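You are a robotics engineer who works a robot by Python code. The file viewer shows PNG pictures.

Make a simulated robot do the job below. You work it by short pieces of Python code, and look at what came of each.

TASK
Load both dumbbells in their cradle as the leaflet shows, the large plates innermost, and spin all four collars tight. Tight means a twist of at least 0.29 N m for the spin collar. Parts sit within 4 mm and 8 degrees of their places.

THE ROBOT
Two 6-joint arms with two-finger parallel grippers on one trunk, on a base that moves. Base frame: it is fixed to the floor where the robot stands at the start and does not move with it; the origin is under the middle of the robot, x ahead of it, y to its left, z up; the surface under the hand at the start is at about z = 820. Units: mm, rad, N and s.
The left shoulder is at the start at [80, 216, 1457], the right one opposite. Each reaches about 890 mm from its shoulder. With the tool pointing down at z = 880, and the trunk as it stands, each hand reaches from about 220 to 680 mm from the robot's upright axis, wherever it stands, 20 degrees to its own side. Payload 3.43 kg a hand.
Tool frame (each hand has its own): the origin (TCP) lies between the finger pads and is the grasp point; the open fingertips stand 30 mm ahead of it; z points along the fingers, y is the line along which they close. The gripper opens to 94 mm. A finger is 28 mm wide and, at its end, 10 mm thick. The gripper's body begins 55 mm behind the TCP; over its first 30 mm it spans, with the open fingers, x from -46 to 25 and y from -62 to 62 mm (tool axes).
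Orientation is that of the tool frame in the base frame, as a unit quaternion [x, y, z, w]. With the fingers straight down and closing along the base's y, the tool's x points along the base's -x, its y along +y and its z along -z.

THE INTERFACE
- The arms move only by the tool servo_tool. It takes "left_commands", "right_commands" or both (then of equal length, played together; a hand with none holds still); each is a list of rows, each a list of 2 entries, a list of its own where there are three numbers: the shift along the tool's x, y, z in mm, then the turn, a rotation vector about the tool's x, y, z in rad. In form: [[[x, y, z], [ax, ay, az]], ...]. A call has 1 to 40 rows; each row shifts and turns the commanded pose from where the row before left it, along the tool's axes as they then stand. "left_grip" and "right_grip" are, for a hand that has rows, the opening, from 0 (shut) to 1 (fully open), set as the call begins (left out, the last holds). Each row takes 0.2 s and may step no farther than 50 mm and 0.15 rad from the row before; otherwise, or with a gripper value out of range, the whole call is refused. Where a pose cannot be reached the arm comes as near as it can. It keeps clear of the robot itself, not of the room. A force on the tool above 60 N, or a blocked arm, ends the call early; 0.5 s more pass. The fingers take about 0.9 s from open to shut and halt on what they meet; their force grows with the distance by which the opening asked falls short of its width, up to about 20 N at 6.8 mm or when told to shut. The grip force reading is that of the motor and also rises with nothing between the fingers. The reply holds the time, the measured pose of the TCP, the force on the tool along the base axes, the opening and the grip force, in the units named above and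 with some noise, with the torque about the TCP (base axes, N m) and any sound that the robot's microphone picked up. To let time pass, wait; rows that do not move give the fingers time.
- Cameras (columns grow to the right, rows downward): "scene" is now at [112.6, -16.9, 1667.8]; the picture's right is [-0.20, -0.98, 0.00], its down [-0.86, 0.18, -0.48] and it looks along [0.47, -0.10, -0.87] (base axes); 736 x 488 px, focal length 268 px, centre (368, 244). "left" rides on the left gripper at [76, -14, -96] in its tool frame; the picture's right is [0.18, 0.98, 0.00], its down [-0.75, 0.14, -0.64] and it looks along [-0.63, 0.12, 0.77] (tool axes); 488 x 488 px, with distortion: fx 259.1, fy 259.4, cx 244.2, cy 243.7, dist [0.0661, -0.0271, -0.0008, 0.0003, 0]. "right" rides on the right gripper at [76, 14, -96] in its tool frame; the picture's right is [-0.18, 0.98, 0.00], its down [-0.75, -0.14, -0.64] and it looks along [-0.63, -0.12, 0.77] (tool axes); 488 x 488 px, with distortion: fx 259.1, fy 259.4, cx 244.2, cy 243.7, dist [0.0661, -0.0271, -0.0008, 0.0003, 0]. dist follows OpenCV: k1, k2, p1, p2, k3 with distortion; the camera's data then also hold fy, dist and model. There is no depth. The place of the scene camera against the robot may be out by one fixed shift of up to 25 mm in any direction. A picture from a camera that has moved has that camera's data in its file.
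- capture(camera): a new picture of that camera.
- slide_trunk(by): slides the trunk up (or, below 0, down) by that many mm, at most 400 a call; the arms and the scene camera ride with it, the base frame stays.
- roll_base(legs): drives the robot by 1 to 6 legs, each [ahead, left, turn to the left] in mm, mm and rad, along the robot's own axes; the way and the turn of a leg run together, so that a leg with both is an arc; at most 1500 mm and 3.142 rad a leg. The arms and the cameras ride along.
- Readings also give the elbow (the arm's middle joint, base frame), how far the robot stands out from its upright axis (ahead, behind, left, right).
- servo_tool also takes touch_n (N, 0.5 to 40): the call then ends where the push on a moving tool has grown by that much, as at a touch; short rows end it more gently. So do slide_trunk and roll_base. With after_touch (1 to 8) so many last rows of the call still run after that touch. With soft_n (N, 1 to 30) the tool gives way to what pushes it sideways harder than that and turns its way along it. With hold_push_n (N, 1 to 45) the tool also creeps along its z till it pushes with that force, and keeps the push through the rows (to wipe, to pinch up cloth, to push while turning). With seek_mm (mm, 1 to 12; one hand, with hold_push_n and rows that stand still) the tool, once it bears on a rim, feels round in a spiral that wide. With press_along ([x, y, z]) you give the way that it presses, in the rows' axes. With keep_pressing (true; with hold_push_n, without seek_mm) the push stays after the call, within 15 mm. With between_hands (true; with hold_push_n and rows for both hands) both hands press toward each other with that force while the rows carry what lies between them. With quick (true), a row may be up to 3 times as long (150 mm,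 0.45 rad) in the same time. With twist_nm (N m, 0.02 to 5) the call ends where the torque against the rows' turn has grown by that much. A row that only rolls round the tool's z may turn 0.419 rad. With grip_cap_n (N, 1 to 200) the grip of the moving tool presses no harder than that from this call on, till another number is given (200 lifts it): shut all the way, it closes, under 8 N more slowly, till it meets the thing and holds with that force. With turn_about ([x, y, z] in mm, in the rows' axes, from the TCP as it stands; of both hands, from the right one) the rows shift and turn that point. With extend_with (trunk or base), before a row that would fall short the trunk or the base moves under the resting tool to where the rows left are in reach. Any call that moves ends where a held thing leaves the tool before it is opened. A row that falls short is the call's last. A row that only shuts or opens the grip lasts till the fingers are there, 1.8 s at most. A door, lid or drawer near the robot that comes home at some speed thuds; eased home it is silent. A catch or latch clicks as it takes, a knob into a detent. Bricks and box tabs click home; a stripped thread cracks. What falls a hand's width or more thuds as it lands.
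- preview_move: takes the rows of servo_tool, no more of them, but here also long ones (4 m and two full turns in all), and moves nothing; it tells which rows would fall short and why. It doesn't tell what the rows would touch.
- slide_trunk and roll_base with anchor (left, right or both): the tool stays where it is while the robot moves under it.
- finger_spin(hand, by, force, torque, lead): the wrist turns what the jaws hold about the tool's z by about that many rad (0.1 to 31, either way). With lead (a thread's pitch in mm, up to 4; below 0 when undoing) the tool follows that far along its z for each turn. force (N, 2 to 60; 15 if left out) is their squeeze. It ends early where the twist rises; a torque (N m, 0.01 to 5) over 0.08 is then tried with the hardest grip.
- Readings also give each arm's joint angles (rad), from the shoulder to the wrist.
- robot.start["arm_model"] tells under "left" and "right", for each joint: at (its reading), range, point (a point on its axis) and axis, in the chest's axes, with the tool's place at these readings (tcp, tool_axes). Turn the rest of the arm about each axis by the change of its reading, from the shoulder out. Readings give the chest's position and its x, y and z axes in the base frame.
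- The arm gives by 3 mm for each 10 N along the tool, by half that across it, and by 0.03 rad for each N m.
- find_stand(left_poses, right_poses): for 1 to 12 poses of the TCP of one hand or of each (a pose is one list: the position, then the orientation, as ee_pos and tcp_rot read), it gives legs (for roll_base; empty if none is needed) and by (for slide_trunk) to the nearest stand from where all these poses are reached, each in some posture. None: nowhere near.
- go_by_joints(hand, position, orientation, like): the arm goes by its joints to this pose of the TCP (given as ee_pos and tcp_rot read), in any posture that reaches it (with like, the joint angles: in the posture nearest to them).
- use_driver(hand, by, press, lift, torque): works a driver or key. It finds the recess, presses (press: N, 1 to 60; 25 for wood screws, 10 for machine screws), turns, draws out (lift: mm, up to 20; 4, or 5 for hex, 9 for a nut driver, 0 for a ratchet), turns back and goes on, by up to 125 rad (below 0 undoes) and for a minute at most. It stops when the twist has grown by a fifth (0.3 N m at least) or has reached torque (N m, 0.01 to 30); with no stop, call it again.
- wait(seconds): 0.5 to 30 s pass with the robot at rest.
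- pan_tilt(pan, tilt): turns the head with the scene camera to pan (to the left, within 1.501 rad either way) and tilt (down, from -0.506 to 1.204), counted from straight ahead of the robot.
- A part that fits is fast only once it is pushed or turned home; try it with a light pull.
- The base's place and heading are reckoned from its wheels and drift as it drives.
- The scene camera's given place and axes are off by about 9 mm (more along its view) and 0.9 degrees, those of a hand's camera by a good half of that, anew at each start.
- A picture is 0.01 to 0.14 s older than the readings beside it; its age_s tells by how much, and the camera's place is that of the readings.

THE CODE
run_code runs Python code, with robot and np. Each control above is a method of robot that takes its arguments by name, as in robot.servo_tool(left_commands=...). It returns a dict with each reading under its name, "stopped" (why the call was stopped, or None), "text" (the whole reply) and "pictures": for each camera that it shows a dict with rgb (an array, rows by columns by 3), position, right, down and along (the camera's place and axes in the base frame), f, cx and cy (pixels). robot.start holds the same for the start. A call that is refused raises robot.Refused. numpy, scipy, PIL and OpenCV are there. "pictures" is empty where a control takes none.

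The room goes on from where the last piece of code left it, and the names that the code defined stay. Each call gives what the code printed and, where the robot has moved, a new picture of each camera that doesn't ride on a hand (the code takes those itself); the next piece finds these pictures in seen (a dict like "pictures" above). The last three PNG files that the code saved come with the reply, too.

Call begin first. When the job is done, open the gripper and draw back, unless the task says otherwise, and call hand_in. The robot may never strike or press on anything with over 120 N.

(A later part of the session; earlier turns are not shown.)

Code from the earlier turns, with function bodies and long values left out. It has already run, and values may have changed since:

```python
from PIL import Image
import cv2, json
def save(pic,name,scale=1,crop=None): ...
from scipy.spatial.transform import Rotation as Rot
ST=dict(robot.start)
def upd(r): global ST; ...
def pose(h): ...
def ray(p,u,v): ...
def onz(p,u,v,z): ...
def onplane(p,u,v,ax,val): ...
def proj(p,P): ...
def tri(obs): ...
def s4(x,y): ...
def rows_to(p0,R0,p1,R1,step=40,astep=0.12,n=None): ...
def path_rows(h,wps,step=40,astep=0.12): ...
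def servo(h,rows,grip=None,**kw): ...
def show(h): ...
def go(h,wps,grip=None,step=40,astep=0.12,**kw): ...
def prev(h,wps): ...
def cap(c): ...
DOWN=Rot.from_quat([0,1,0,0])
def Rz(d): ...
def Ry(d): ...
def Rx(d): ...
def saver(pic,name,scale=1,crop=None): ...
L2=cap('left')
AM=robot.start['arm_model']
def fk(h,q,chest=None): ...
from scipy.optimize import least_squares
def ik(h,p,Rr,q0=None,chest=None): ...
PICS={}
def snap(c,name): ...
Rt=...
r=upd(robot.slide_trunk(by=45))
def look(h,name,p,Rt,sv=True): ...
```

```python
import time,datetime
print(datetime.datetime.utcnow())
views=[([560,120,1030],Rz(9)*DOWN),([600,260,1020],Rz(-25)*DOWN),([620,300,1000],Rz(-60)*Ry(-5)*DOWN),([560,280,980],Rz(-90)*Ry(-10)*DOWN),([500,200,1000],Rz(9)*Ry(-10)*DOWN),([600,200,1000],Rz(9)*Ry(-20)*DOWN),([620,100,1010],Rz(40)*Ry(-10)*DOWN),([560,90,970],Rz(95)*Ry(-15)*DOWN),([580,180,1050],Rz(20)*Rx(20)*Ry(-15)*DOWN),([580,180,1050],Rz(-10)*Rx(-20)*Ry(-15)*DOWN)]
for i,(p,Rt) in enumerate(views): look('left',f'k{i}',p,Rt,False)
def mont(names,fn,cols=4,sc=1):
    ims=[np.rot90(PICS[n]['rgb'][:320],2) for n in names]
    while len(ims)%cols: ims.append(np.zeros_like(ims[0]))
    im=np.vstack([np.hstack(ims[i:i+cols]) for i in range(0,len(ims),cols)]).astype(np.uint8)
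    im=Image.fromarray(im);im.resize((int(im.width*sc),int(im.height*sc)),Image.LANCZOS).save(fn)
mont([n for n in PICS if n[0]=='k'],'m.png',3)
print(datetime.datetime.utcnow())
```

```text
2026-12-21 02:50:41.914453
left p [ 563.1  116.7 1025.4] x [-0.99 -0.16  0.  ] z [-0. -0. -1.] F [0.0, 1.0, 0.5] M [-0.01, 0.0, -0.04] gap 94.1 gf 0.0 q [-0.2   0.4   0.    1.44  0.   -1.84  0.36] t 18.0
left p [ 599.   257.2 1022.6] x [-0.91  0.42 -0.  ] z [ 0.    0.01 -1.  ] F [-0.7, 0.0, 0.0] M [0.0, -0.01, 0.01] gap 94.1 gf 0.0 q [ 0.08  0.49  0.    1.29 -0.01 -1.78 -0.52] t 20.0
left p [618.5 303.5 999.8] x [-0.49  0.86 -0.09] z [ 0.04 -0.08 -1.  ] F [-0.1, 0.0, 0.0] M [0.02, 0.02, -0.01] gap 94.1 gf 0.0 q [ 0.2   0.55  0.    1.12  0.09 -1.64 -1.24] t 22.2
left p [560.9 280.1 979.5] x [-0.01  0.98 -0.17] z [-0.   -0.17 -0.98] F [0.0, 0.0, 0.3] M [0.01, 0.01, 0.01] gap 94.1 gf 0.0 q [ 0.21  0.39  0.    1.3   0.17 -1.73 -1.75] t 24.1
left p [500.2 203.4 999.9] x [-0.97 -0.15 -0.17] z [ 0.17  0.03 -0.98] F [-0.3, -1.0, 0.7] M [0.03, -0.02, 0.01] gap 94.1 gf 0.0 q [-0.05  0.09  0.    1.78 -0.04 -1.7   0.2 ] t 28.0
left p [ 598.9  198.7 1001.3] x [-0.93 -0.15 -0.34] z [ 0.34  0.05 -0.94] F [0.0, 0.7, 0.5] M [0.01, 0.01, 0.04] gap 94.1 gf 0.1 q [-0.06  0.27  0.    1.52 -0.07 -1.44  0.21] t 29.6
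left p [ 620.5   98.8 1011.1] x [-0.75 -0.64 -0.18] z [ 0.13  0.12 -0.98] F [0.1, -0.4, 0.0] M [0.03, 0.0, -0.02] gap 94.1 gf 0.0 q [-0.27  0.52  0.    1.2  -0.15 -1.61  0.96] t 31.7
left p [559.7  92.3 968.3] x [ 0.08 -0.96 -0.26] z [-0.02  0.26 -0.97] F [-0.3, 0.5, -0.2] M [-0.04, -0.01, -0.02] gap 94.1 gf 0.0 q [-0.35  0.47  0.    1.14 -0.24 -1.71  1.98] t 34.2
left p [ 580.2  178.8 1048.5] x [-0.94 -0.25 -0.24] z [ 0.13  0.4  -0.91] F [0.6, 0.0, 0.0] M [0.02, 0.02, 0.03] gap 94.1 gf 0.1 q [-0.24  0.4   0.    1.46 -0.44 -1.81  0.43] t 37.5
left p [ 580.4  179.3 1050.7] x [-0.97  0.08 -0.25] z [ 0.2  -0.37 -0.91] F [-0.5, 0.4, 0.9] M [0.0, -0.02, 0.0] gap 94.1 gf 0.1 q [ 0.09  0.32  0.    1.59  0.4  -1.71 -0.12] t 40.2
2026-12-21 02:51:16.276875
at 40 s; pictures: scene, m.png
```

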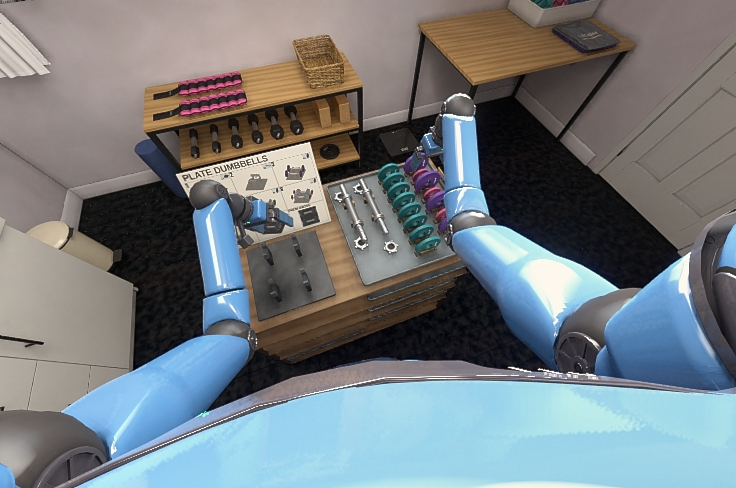

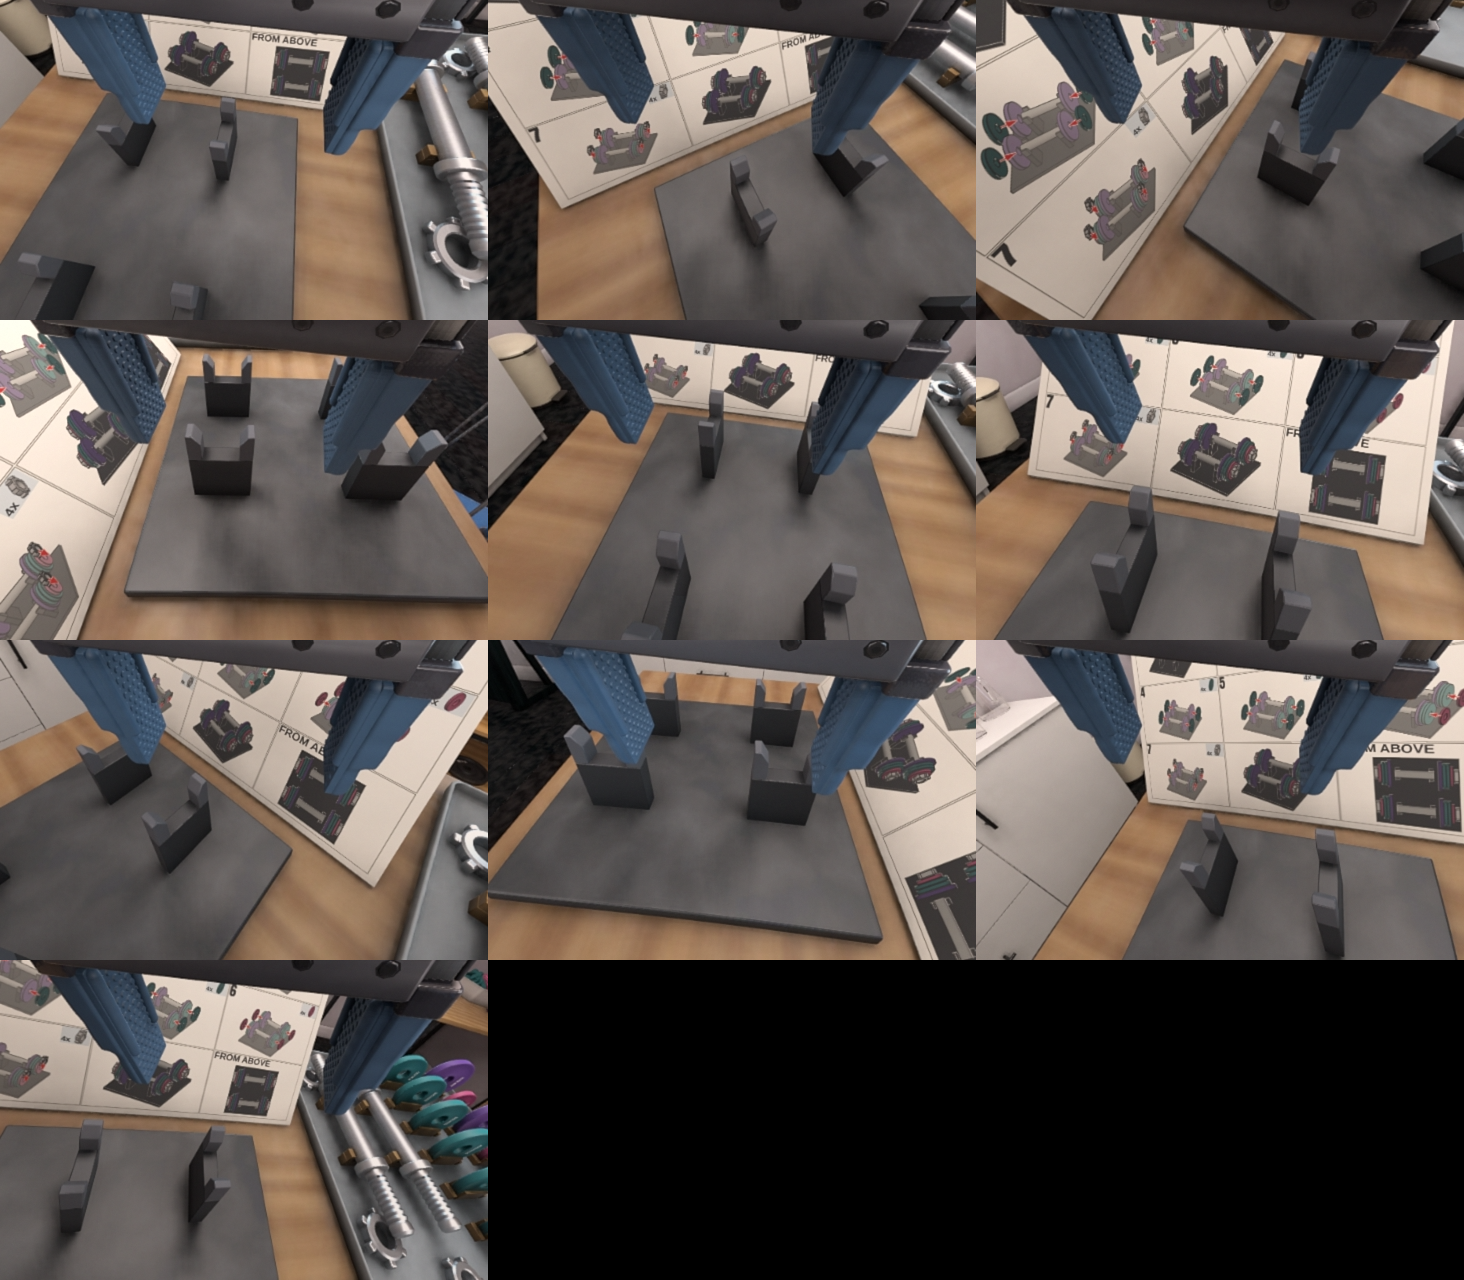

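```python
go('left',[([520,380,1060],Rz(9)*Ry(-10)*DOWN)])
for i in range(5):
    upd(robot.wait(seconds=0.5));p=cap('left')
    print(ST['left_ee_pos'],ST['left_tcp_rot'],ST['chest position'],p['position'],p['along'].tolist(),fk('left',ST['left_joint angles'])[0])
go('right',[([620,-150,1100],Rz(9)*Ry(-10)*DOWN)])
views=[([560,120,1030],Rz(9)*Ry(-5)*DOWN),([580,170,1020],Rz(-25)*Ry(-10)*DOWN),([520,180,1000],Rz(-50)*Ry(-10)*DOWN),([500,160,1000],Rz(9)*Ry(-10)*DOWN),([600,160,1000],Rz(20)*Ry(-25)*DOWN),([620,100,1010],Rz(40)*Ry(-10)*DOWN),([560,90,970],Rz(95)*Ry(-15)*DOWN),([580,180,1050],Rz(20)*Rx(20)*Ry(-15)*DOWN),([560,80,1050],Rz(10)*Rx(-10)*Ry(-25)*DOWN),([640,0,1030],Rz(70)*Ry(-20)*DOWN)]
for i,(p,Rt) in enumerate(views): look('right',f'j{i}',p,Rt,False)
mont([n for n in PICS if n[0]=='j'],'m.png',3)
```

```text
[518.7, 380.5, 1060.3] [-0.076, 0.993, 0.005, 0.086] [0.8, -0.3, 1501.1] [ 429.6  353.8 1141.8] [0.727, 0.2293, -0.6473] [ 518.56  379.43 1060.39]
[518.9, 380.2, 1060.3] [-0.076, 0.993, 0.005, 0.086] [1.0, -0.6, 1501.1] [ 429.7  353.5 1141.8] [0.7269, 0.2292, -0.6474] [ 519.09  379.36 1060.48]
[518.9, 380.3, 1060.3] [-0.076, 0.993, 0.005, 0.086] [0.9, -0.5, 1501.1] [ 429.8  353.6 1141.8] [0.727, 0.2291, -0.6473] [ 518.99  379.42 1060.44]
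[518.9, 380.4, 1060.3] [-0.076, 0.993, 0.004, 0.086] [0.9, -0.5, 1501.1] [ 429.7  353.7 1141.8] [0.727, 0.2291, -0.6473] [ 518.99  379.42 1060.44]
[518.9, 380.3, 1060.3] [-0.076, 0.993, 0.005, 0.086] [0.9, -0.5, 1501.1] [ 429.7  353.6 1141.8] [0.727, 0.2291, -0.6474] [ 518.99  379.42 1060.44]
right p [ 560.1  121.3 1034.4] x [-0.98 -0.15 -0.08] z [ 0.08  0.02 -1.  ] F [-1.4, 0.5, -0.2] M [-0.02, 0.04, 0.01] gap 94.0 gf 0.1 q [-0.62  0.66  0.    1.03 -0.04 -1.61  0.47] t 48.7
right p [ 577.5  172.2 1017.8] x [-0.9   0.41 -0.18] z [ 0.16 -0.07 -0.98] F [0.3, 0.3, -0.6] M [0.0, 0.02, 0.05] gap 94.0 gf 0.1 q [-0.71  0.89  0.    0.53 -0.17 -1.35  1.17] t 50.7
right p [522.1 180.1 998.9] x [-0.63  0.76 -0.17] z [ 0.11 -0.13 -0.99] F [0.0, 0.7, 0.1] M [0.0, -0.02, 0.0] gap 94.0 gf 0.0 q [-0.79  0.79  0.    0.67 -0.17 -1.48  1.69] t 52.4
right p [ 498.5  159.7 1002. ] x [-0.97 -0.15 -0.17] z [ 0.17  0.03 -0.98] F [0.6, -0.5, 0.5] M [-0.02, -0.01, 0.01] gap 94.0 gf 0.0 q [-0.77  0.53  0.    1.15 -0.1  -1.54  0.61] t 55.2
right p [601.8 160.7 999.6] x [-0.85 -0.31 -0.43] z [ 0.4   0.15 -0.9 ] F [-0.8, -0.8, -0.7] M [0.01, 0.0, 0.0] gap 94.0 gf 0.0 q [-0.67  0.62  0.    0.92 -0.15 -1.13  0.35] t 56.8
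right p [ 619.6  100.3 1009. ] x [-0.75 -0.63 -0.17] z [ 0.13  0.11 -0.98] F [0.3, 0.5, -0.1] M [0.04, -0.01, 0.01] gap 94.0 gf 0.1 q [-0.52  0.75  0.    0.77  0.03 -1.36 -0.18] t 58.5
right p [561.1  89.8 971.7] x [ 0.09 -0.96 -0.26] z [-0.02  0.26 -0.97] F [0.3, -0.7, -0.9] M [0.02, 0.02, -0.01] gap 94.0 gf 0.1 q [-0.48  0.58  0.    0.95  0.24 -1.44 -1.2 ] t 61.3
right p [ 578.7  180.  1047.1] x [-0.94 -0.24 -0.24] z [ 0.13  0.4  -0.91] F [-0.7, 0.8, 0.4] M [-0.02, -0.04, 0.01] gap 94.0 gf 0.1 q [-0.59  0.64  0.    1.05  0.27 -1.35  0.27] t 64.7
right p [ 559.    78.5 1053.1] x [-0.88 -0.23 -0.41] z [ 0.44 -0.08 -0.9 ] F [0.4, 0.2, -0.1] M [0.0, -0.04, -0.01] gap 94.0 gf 0.0 q [-0.67  0.42  0.    1.43 -0.34 -1.53  0.42] t 66.6
right p [ 640.     0.7 1030.8] x [-0.32 -0.88 -0.34] z [ 0.12  0.32 -0.94] F [-0.2, -0.3, -0.4] M [0.0, 0.01, 0.0] gap 94.0 gf 0.1 q [-0.27  0.6   0.    1.09  0.28 -1.48 -0.95] t 69.5
at 69 s; pictures: scene, m.png
```

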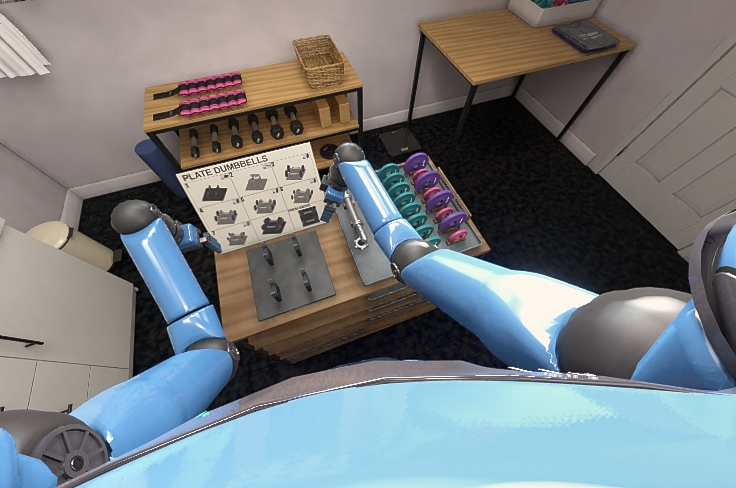

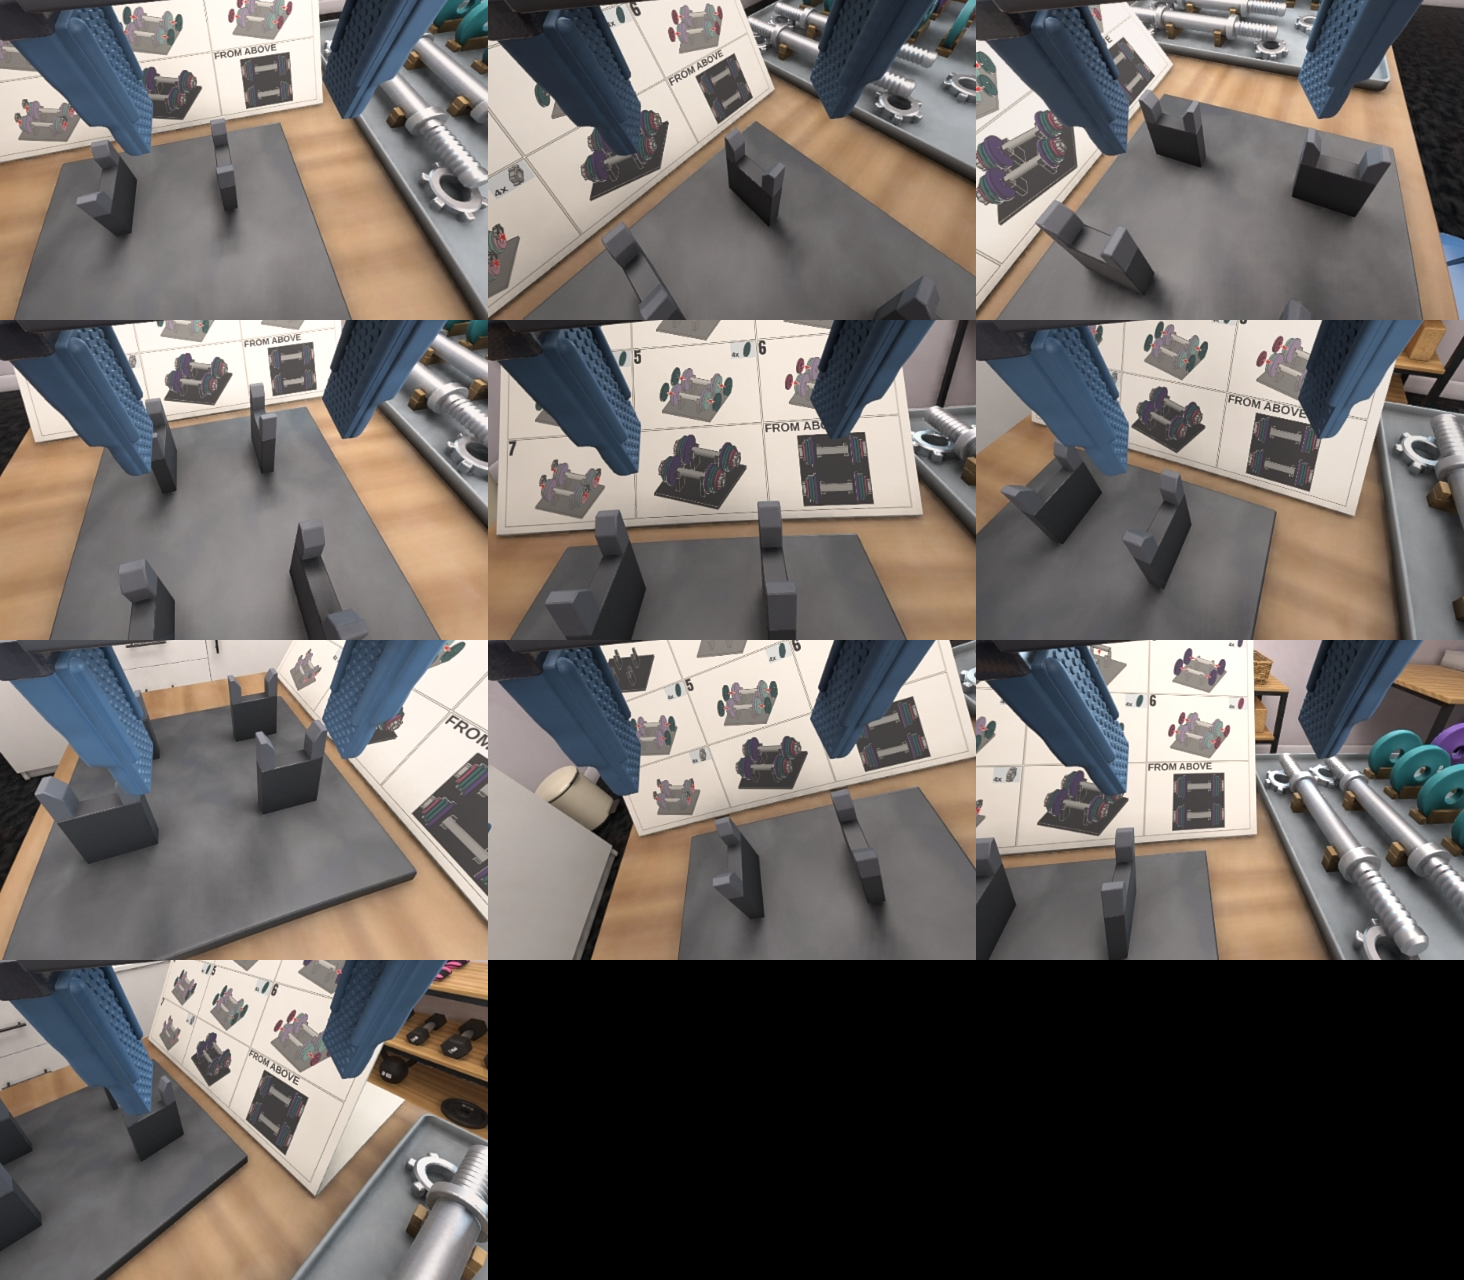

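```python
def camR(p): return np.stack([p['right'],p['down'],p['along']],1)
def und(p,uv):
    K=np.array([[p['f'],0,p['cx']],[0,p.get('fy',p['f']),p['cy']],[0,0,1]])
    return cv2.undistortPoints(np.array(uv,float).reshape(-1,1,2),K,np.array(p.get('dist',np.zeros(5)),float)).reshape(-1,2)
sift=cv2.SIFT_create(contrastThreshold=0.02,enable_precise_upscale=True) 
names=[n for n in PICS if n[0] in 'kjc' or n in('t0',)]
FE={}
for n in names:
    p=PICS[n];g=cv2.cvtColor(p['rgb'].astype(np.uint8),cv2.COLOR_RGB2GRAY)
    hsv=cv2.cvtColor(p['rgb'].astype(np.uint8),cv2.COLOR_RGB2HSV)
    m=np.full(g.shape,255,np.uint8);m[285:]=0
    blue=((hsv[...,0]>95)&(hsv[...,0]<115)&(hsv[...,1]>80)).astype(np.uint8)
    blue=cv2.dilate(cv2.morphologyEx(blue,cv2.MORPH_OPEN,np.ones((3,3))),np.ones((13,13)));m[blue>0]=0
    k,d=sift.detectAndCompute(g,m)
    uv=np.array([x.pt for x in k]);d=np.sqrt(d/d.sum(1,keepdims=True))
    FE[n]=(uv,und(p,uv),d)
print({n:len(FE[n][0]) for n in names})
def trixy(ps,xys):
    A=np.zeros((3,3));b=np.zeros(3)
    for p,xy in zip(ps,xys):
        d=camR(p)@np.r_[xy,1];d/=np.linalg.norm(d);M=np.eye(3)-np.outer(d,d);A+=M;b+=M@p['position']
    return np.linalg.solve(A+1e-9*np.eye(3),b)
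par={}
def fnd(a):
    while par.setdefault(a,a)!=a:a=par[a]
    return a
import itertools
for a,b in itertools.combinations(names,2):
    D=FE[a][2]@FE[b][2].T;D=np.sqrt(np.maximum(2-2*D,0))
    j=D.argmin(1);s=np.sort(D,1)
    for i in np.where((s[:,0]<0.75*s[:,1])&(D.argmin(0)[j]==np.arange(len(j))))[0]:
        X=trixy([PICS[a],PICS[b]],[FE[a][1][i],FE[b][1][j[i]]])
        if not(350<X[0]<1000 and 800<X[2]<1150 and -100<X[1]<450):continue
        e=max(np.linalg.norm(proj(PICS[a],X)[0]-FE[a][0][i]),np.linalg.norm(proj(PICS[b],X)[0]-FE[b][0][j[i]]))
        if e<7: par[fnd((a,i))]=fnd((b,j[i]))
tr={}
for k in list(par):tr.setdefault(fnd(k),[]).append(k)
tracks=[t for t in tr.values() if len(t)>=3 and len({n for n,_ in t})==len(t)]
print(len(tracks),sum(map(len,tracks)),{n:sum(any(m==n for m,_ in t) for t in tracks) for n in names})
```

```text
{'c0': 315, 'c2': 266, 't0': 449, 'k0': 397, 'k1': 368, 'k2': 458, 'k3': 457, 'k4': 310, 'k5': 478, 'k6': 354, 'k7': 297, 'k8': 473, 'k9': 643, 'j0': 449, 'j1': 441, 'j2': 411, 'j3': 321, 'j4': 448, 'j5': 415, 'j6': 261, 'j7': 366, 'j8': 634, 'j9': 506}
379 2076 {'c0': 96, 'c2': 46, 't0': 62, 'k0': 91, 'k1': 82, 'k2': 75, 'k3': 68, 'k4': 67, 'k5': 131, 'k6': 97, 'k7': 43, 'k8': 126, 'k9': 134, 'j0': 121, 'j1': 121, 'j2': 58, 'j3': 56, 'j4': 141, 'j5': 112, 'j6': 36, 'j7': 115, 'j8': 116, 'j9': 82}
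at 69 s; pictures: none, as the robot has not moved
```

```python
from scipy.sparse import lil_matrix
def bundle(tracks,sp=0.5,sr=0.0015):
    ni={n:i for i,n in enumerate(names)}
    ob=[(ti,ni[n],*FE[n][1][i]) for ti,t in enumerate(tracks) for n,i in t];ob=np.array(ob)
    ti=ob[:,0].astype(int);vi=ob[:,1].astype(int);xy=ob[:,2:]
    X0=np.array([trixy([PICS[n] for n,_ in t],[FE[n][1][i] for n,i in t]) for t in tracks])
    Rs=np.array([camR(PICS[n]) for n in names]);Ps=np.array([PICS[n]['position'] for n in names])
    ci=np.array([0 if PICS[n]['cam']=='left' else 1 for n in names]);nv=len(names)
    def f(x):
        m=x[:12].reshape(2,6);v=x[12:12+6*nv].reshape(nv,6);X=x[12+6*nv:].reshape(-1,3)
        d=m[ci]+v
        Rc=Rs@Rot.from_rotvec(d[:,3:]/300).as_matrix();Pc=Ps+np.einsum('nij,nj->ni',Rs,d[:,:3])
        c=np.einsum('nji,nj->ni',Rc[vi],X[ti]-Pc[vi])
        return np.r_[((c[:,:2]/c[:,2:]-xy)*259/0.4).ravel(),(v/[sp,sp,sp,sr*300,sr*300,sr*300]).ravel(),(m/[4,4,4,3,3,3]).ravel()]
    x0=np.r_[np.zeros(12+6*nv),X0.ravel()]
    S=lil_matrix((2*len(ob)+6*nv+12,len(x0)),dtype=int)
    for k in range(len(ob)):
        for rr in(2*k,2*k+1):
            S[rr,6*ci[vi[k]]:6*ci[vi[k]]+6]=1;S[rr,12+6*vi[k]:18+6*vi[k]]=1;S[rr,12+6*nv+3*ti[k]:15+6*nv+3*ti[k]]=1
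    for k in range(6*nv):S[2*len(ob)+k,12+k]=1
    for k in range(12):S[2*len(ob)+6*nv+k,k]=1
    s=least_squares(f,x0,jac_sparsity=S,loss='soft_l1',f_scale=1.5,x_scale='jac',max_nfev=150,tr_options=dict(atol=1e-10,btol=1e-10))
    e=np.linalg.norm(s.fun[:2*len(ob)].reshape(-1,2),axis=1)*0.4
    return s.x,e,ti
t0=time.time()
x,e,ti=bundle(tracks);print(x[:12].reshape(2,6),np.median(e),time.time()-t0)
tracks2=[t for k,t in enumerate(tracks) if e[ti==k].max()<1.3]
x,e,ti=bundle(tracks2);print(len(tracks2),x[:12].reshape(2,6),np.median(e),time.time()-t0)
print(x[12:12+6*len(names)].reshape(-1,6))
```

```text
[[-4.18  1.97 -1.98  0.84  0.09  4.  ]
 [-0.93 -2.31 10.37 -2.43  3.06  1.75]] 0.3484772124530102 9.86693286895752
260 [[-4.    2.17 -1.78  1.11  0.05  3.9 ]
 [-0.71 -2.7  10.12 -2.69  2.83  1.6 ]] 0.24343418748733514 11.661019325256348
[[-0.39  0.25 -0.17 -0.26 -0.6  -0.27]
 [ 0.19  0.72 -0.02 -0.37  0.18 -0.4 ]
 [ 0.19 -0.07  0.2  -0.2  -0.23  0.22]
 [-0.17 -0.59  0.1   0.13  0.33 -0.53]
 [-0.02 -0.07 -0.36  0.25 -0.03  0.03]
 [ 0.42 -0.37 -0.38  0.25  0.35 -0.1 ]
 [-0.37  0.04  0.99 -0.02 -0.14  0.03]
 [-0.52 -0.44  0.16  0.18  0.01 -0.13]
 [-0.05  0.65 -0.05  0.34 -0.27  0.33]
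 [ 0.41  0.06 -0.74  0.29 -0.04  0.37]
 [ 1.1  -0.13  0.39 -0.35  0.26  0.7 ]
 [-0.12  0.32  0.07 -0.54  0.15 -0.17]
 [-0.34 -0.19 -0.07  0.22 -0.06  0.1 ]
 [ 0.61  0.09 -0.08  0.06 -0.02  0.14]
 [ 0.61 -0.55 -1.29 -0.17  0.44 -0.48]
 [ 0.44 -0.09  0.66  0.32  0.11  0.67]
 [ 0.67  0.47 -0.38 -0.64  0.11 -0.78]
 [-0.28  0.29  0.16  0.04 -0.42  0.39]
 [-0.89 -0.73  1.4   0.52 -0.24 -0.05]
 [-0.39  0.12  0.29  0.16 -0.24  0.17]
 [-0.4   0.08  0.06 -0.02  0.07  0.44]
 [-0.02 -0.31 -0.06 -0.21  0.21 -0.19]
 [-0.3   0.38 -0.53 -0.19  0.03 -0.35]]
at 69 s; pictures: none, as the robot has not moved
```

```python
MOUNT={'left':x[:6].copy(),'right':x[6:12].copy()}
def corr(p,d=None):
    if p.get('corr') or p['cam']=='scene':return p
    d=MOUNT[p['cam']] if d is None else d
    Rc=camR(p);p['raw']=(np.array(p['position']),Rc)
    p['position']=p['position']+Rc@d[:3];Rn=Rc@Rot.from_rotvec(d[3:]/300).as_matrix()
    p['right'],p['down'],p['along']=Rn.T;p['corr']=True;return p
for i,n in enumerate(names): corr(PICS[n],MOUNT[PICS[n]['cam']]+x[12+6*i:18+6*i])
for n in PICS: corr(PICS[n])
XM=x[12+6*len(names):].reshape(-1,3)
MAP=[(XM[k],[FE[n][2][i] for n,i in t]) for k,t in enumerate(tracks2)]
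def snap(c,name,w=1.0):
    if w: upd(robot.wait(seconds=w))
    p=cap(c);p['tcp']=pose(c) if c!='scene' else None;p['cam']=c;PICS[name]=corr(p);return p
from PIL import ImageDraw
def view(n,fn=None,sc=3,crop=(0,0,488,320),lines=(),pts=(),rot=False,grid=False,gamma=1):
    p=PICS[n] if isinstance(n,str) else n
    a=(255*(p['rgb']/255.)**gamma).astype(np.uint8)
    im=Image.fromarray(a).crop(crop);im=im.resize((int(im.width*sc),int(im.height*sc)),Image.BICUBIC)
    d=ImageDraw.Draw(im)
    T=lambda P:(proj(p,P)-crop[:2]+0.5)*sc
    for l in lines:
        d.line([tuple(q) for q in T(l)],fill=(255,255,0),width=1)
    for P in pts:
        u,v=T(P)[0];d.ellipse([u-2,v-2,u+2,v+2],fill=(255,0,0))
    if grid:
        for u in range(-(-crop[0]//20)*20,crop[2],20):
            d.line([((u-crop[0]+.5)*sc,0),((u-crop[0]+.5)*sc,8)],fill=(0,255,0));d.text(((u-crop[0]+.5)*sc+2,8),str(u),fill=(0,255,0))
        for v in range(-(-crop[1]//20)*20,crop[3],20):
            d.line([(0,(v-crop[1]+.5)*sc),(8,(v-crop[1]+.5)*sc)],fill=(0,255,0));d.text((10,(v-crop[1]+.5)*sc-5),str(v),fill=(0,255,0))
    if rot: im=im.rotate(180)
    if fn: im.save(fn)
    return im
def px(x,y,sc=3,o=(0,0)): return x/sc-0.5+o[0],y/sc-0.5+o[1]
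def tool2w(p,P):
    t,Rr=p['tcp'];return t+Rr.apply(P)
def seg(a,b,n=8): return np.linspace(a,b,n)
for n in('k3','j6','j2'):
    p=PICS[n]
    ls=[tool2w(p,np.array([[14,s*47,-10],[7,s*47,30],[-7,s*47,30],[-14,s*47,-10]])) for s in(1,-1)]
    view(n,n+'.png',lines=ls,gamma=0.7)
```

```text
at 69 s; pictures: k3.png, j6.png, j2.png
```

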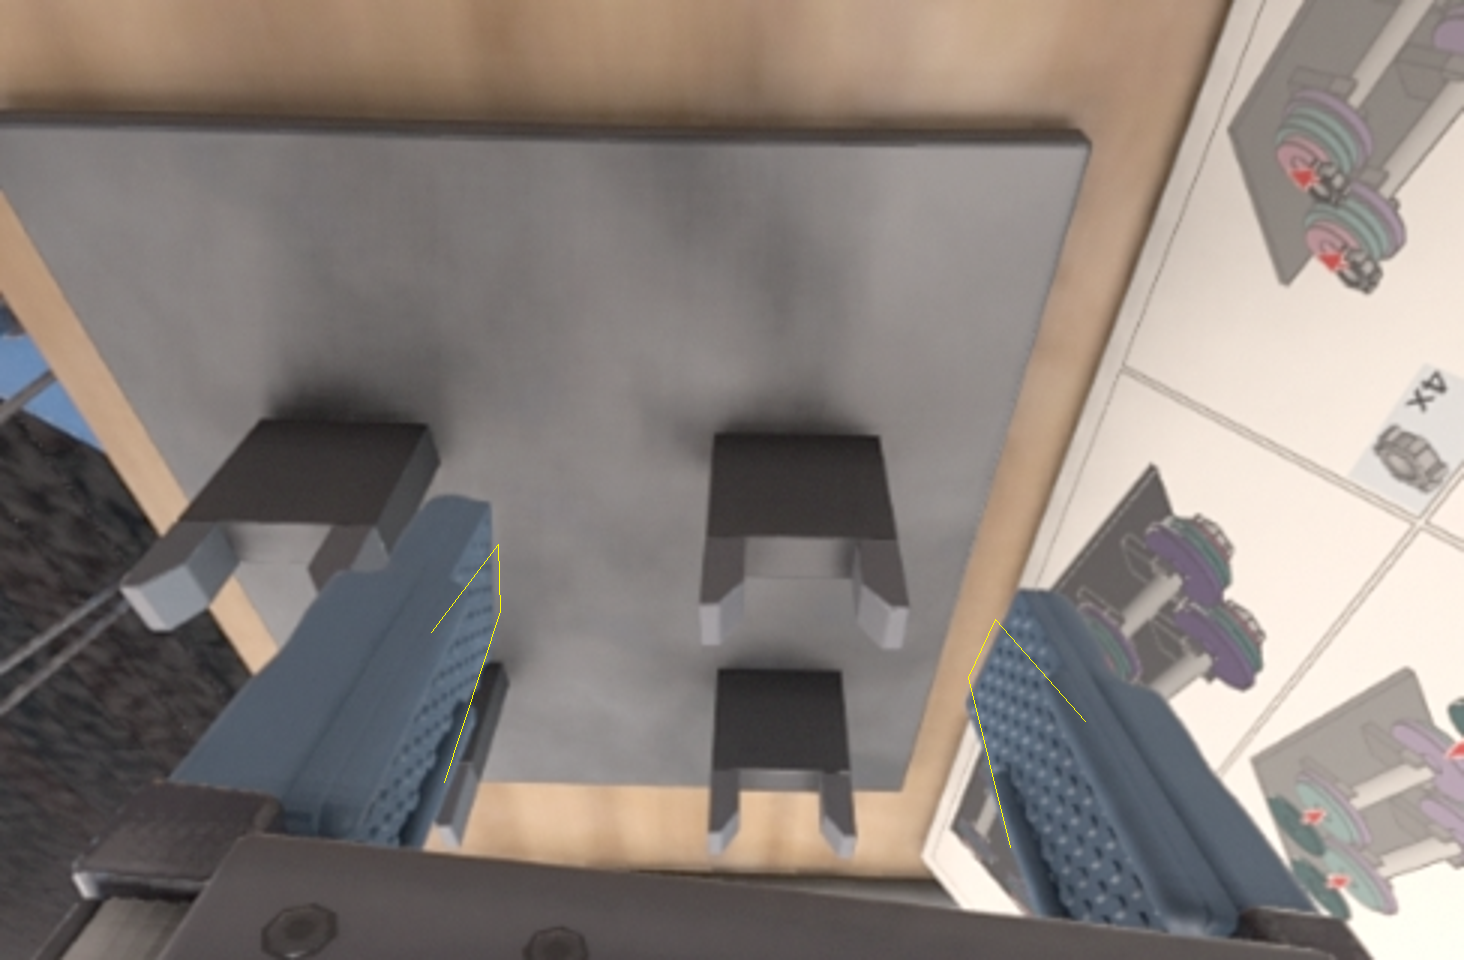

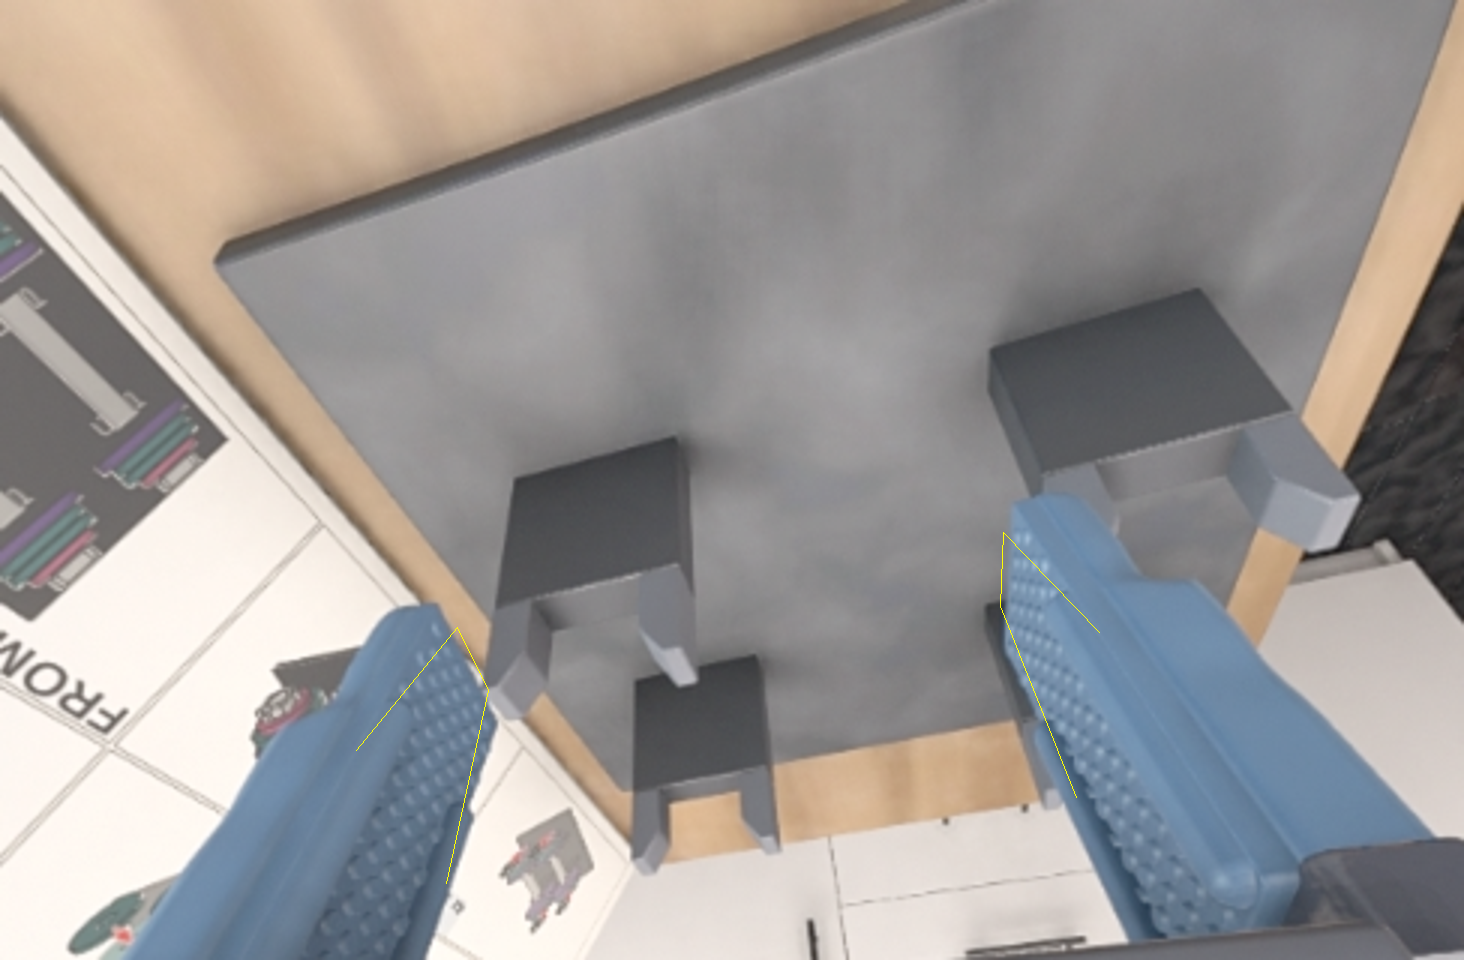

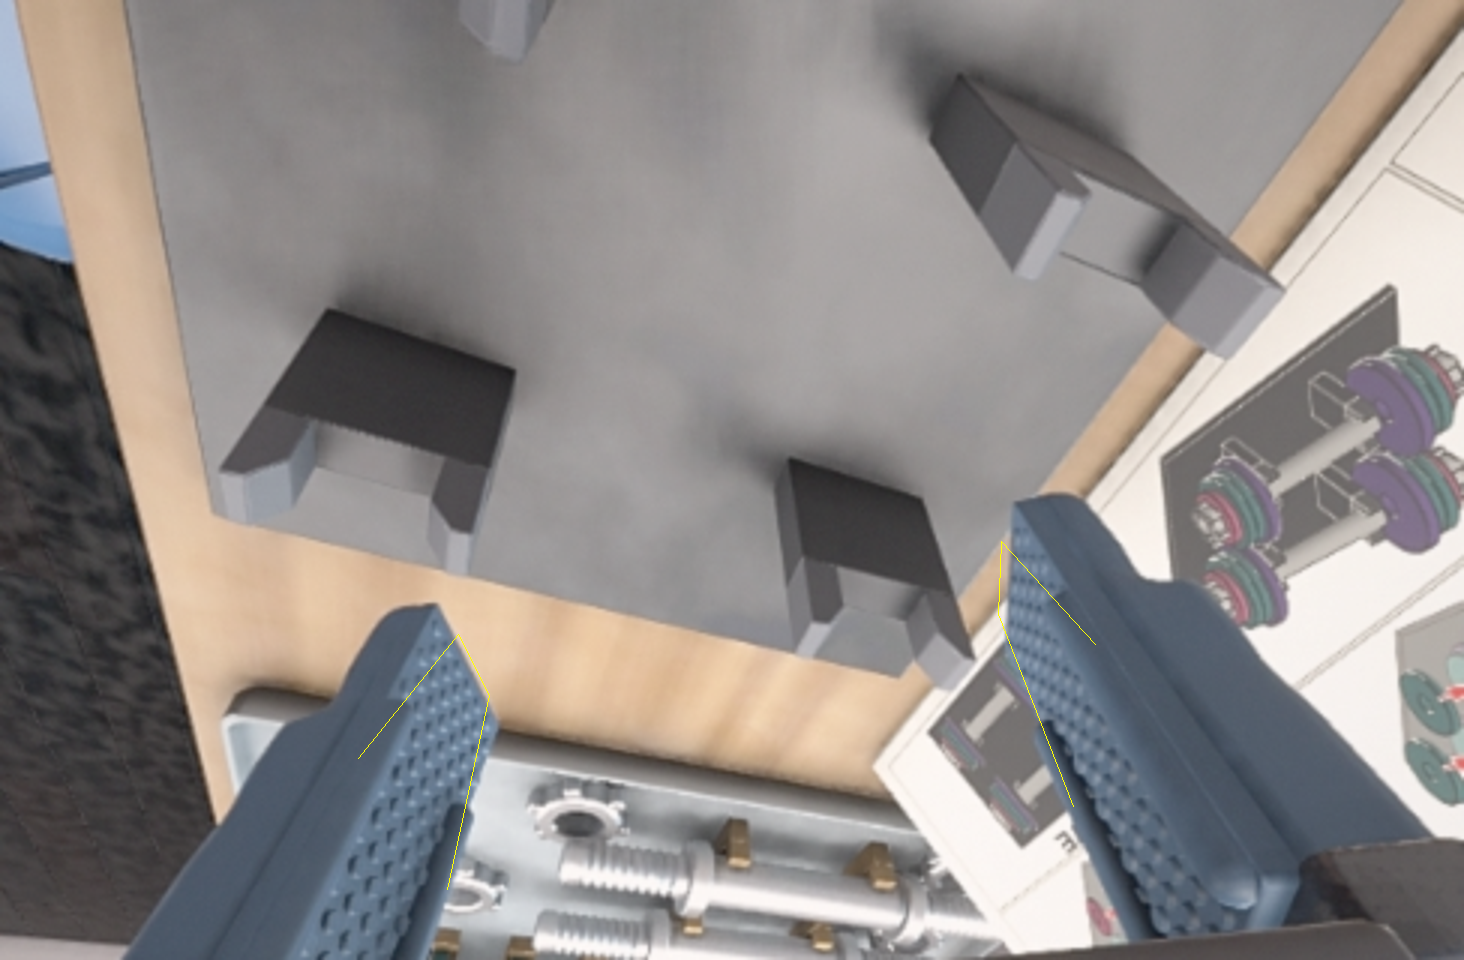

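```python
# (view,x,y,su,eu,sv,ev,level)
O=[('k3',715,434,1,-1,1,1,0),('k3',879,437,1,1,1,1,0),('k3',708,536,1,-1,1,1,1),('k3',895,540,1,1,1,1,1),('k3',700,604,1,-1,1,1,2),('k3',907,607,1,1,1,1,2),
('k3',262,420,-1,-1,1,1,0),('k3',427,425,-1,1,1,1,0),('k3',184,521,-1,-1,1,1,1),('k3',372,525,-1,1,1,1,1),
('k3',719,670,1,-1,-1,1,0),('k3',841,672,1,1,-1,1,0),('k3',713,768,1,-1,-1,1,1),('k3',850,770,1,1,-1,1,1),
('j6',515,479,1,1,-1,-1,0),('j6',678,436,1,-1,-1,-1,0),('j6',497,608,1,1,-1,-1,1),('j6',678,563,1,-1,-1,-1,1),
('j6',991,349,-1,1,-1,-1,0),('j6',1199,288,-1,-1,-1,-1,0),('j6',1041,476,-1,1,-1,-1,1),('j6',1292,414,-1,-1,-1,-1,1),('j6',1360,497,-1,-1,-1,-1,2),
('j6',635,680,1,1,1,-1,0),('j6',757,655,1,-1,1,-1,0),('j6',634,792,1,1,1,-1,1),('j6',769,765,1,-1,1,-1,1),
('j2',331,308,-1,-1,-1,1,0),('j2',516,371,-1,1,-1,1,0),('j2',270,408,-1,-1,-1,1,1),('j2',487,467,-1,1,-1,1,1),('j2',220,469,-1,-1,-1,1,2),
('j2',790,458,1,-1,-1,1,0),('j2',922,498,1,1,-1,1,0),('j2',805,558,1,-1,-1,1,1),('j2',952,597,1,1,-1,1,1),('j2',962,73,1,-1,1,1,0),('j2',930,141,1,-1,1,-1,0)]
def cr(x,o):
    cx,cy,yaw,a,b,W,T,z0,z1,z2=x;su,eu,sv,ev,l=o
    return np.array([cx,cy,0])+Rz(yaw).apply([su*a+eu*W/2,sv*b+ev*T/2,[z0,z1,z2][l]])
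s=least_squares(lambda x:np.concatenate([proj(PICS[o[0]],cr(x,o[3:]))[0]-px(o[1],o[2]) for o in O]),[540,170,9,70,50,50,12,828,880,900])
CR=s.x;print(CR,np.abs(s.fun).max(),s.fun.std())
CC=np.array([CR[0],CR[1],0]);YAW=CR[2]
def c2w(P):return CC+Rz(YAW).apply(P)
def w2c(P):return Rz(-YAW).apply(np.array(P)-CC)
for n,u,v,z in[('k3',1091,146,CR[7]),('k3',901,790,CR[7]),('j6',215,262,CR[7]),('k3',746,537,CR[8]),('k3',856,540,CR[8]),('k3',719,604,CR[9]),('k3',890,607,CR[9])]:
    print(w2c(onz(PICS[n],*px(u,v),z)))
look('right','b0',[640,-130,1010],Rz(9)*Ry(-8)*DOWN,False)
look('right','b1',[740,-130,1010],Rz(9)*Ry(-20)*DOWN,False)
look('right','b2',[660,-60,1010],Rz(-50)*Ry(-15)*DOWN,False)
for n in('b0','b1','b2'):view(n,n+'.png')
```

```text
[519.74 183.32   9.66  69.54  51.09  50.36  13.76 836.27 888.66 916.87] 1.5929659374055802 0.5552749228935674
[133.26 129.64 836.27]
[ 133.03 -124.37  836.27]
[ 131.77 -130.22  836.27]
[ 54.71  57.91 888.66]
[ 84.2   57.58 888.66]
[ 48.51  58.41 916.87]
[ 90.25  58.51 916.87]
right p [ 642.1 -128.4 1009.2] x [-0.98 -0.16 -0.14] z [ 0.14  0.02 -0.99] F [-0.6, 0.5, -0.9] M [0.0, 0.01, -0.02] gap 94.0 gf 0.1 q [-0.15  0.55  0.    1.14 -0.   -1.55 -0.  ] t 72.9
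right p [ 739.2 -132.5 1010.2] x [-0.93 -0.15 -0.34] z [ 0.33  0.05 -0.94] F [-0.1, -1.0, 0.9] M [-0.03, -0.03, 0.01] gap 94.0 gf 0.0 q [-0.12  0.79  0.    0.68  0.01 -1.13 -0.04] t 75.0
right p [ 658.7  -59.9 1006.3] x [-0.62  0.74 -0.26] z [ 0.17 -0.2  -0.97] F [-0.6, -0.3, -0.4] M [0.01, 0.02, -0.02] gap 94.0 gf 0.0 q [-0.35  0.7   0.    0.85 -0.25 -1.46  1.24] t 78.1
at 78 s; pictures: scene, b0.png, b1.png, b2.png
```

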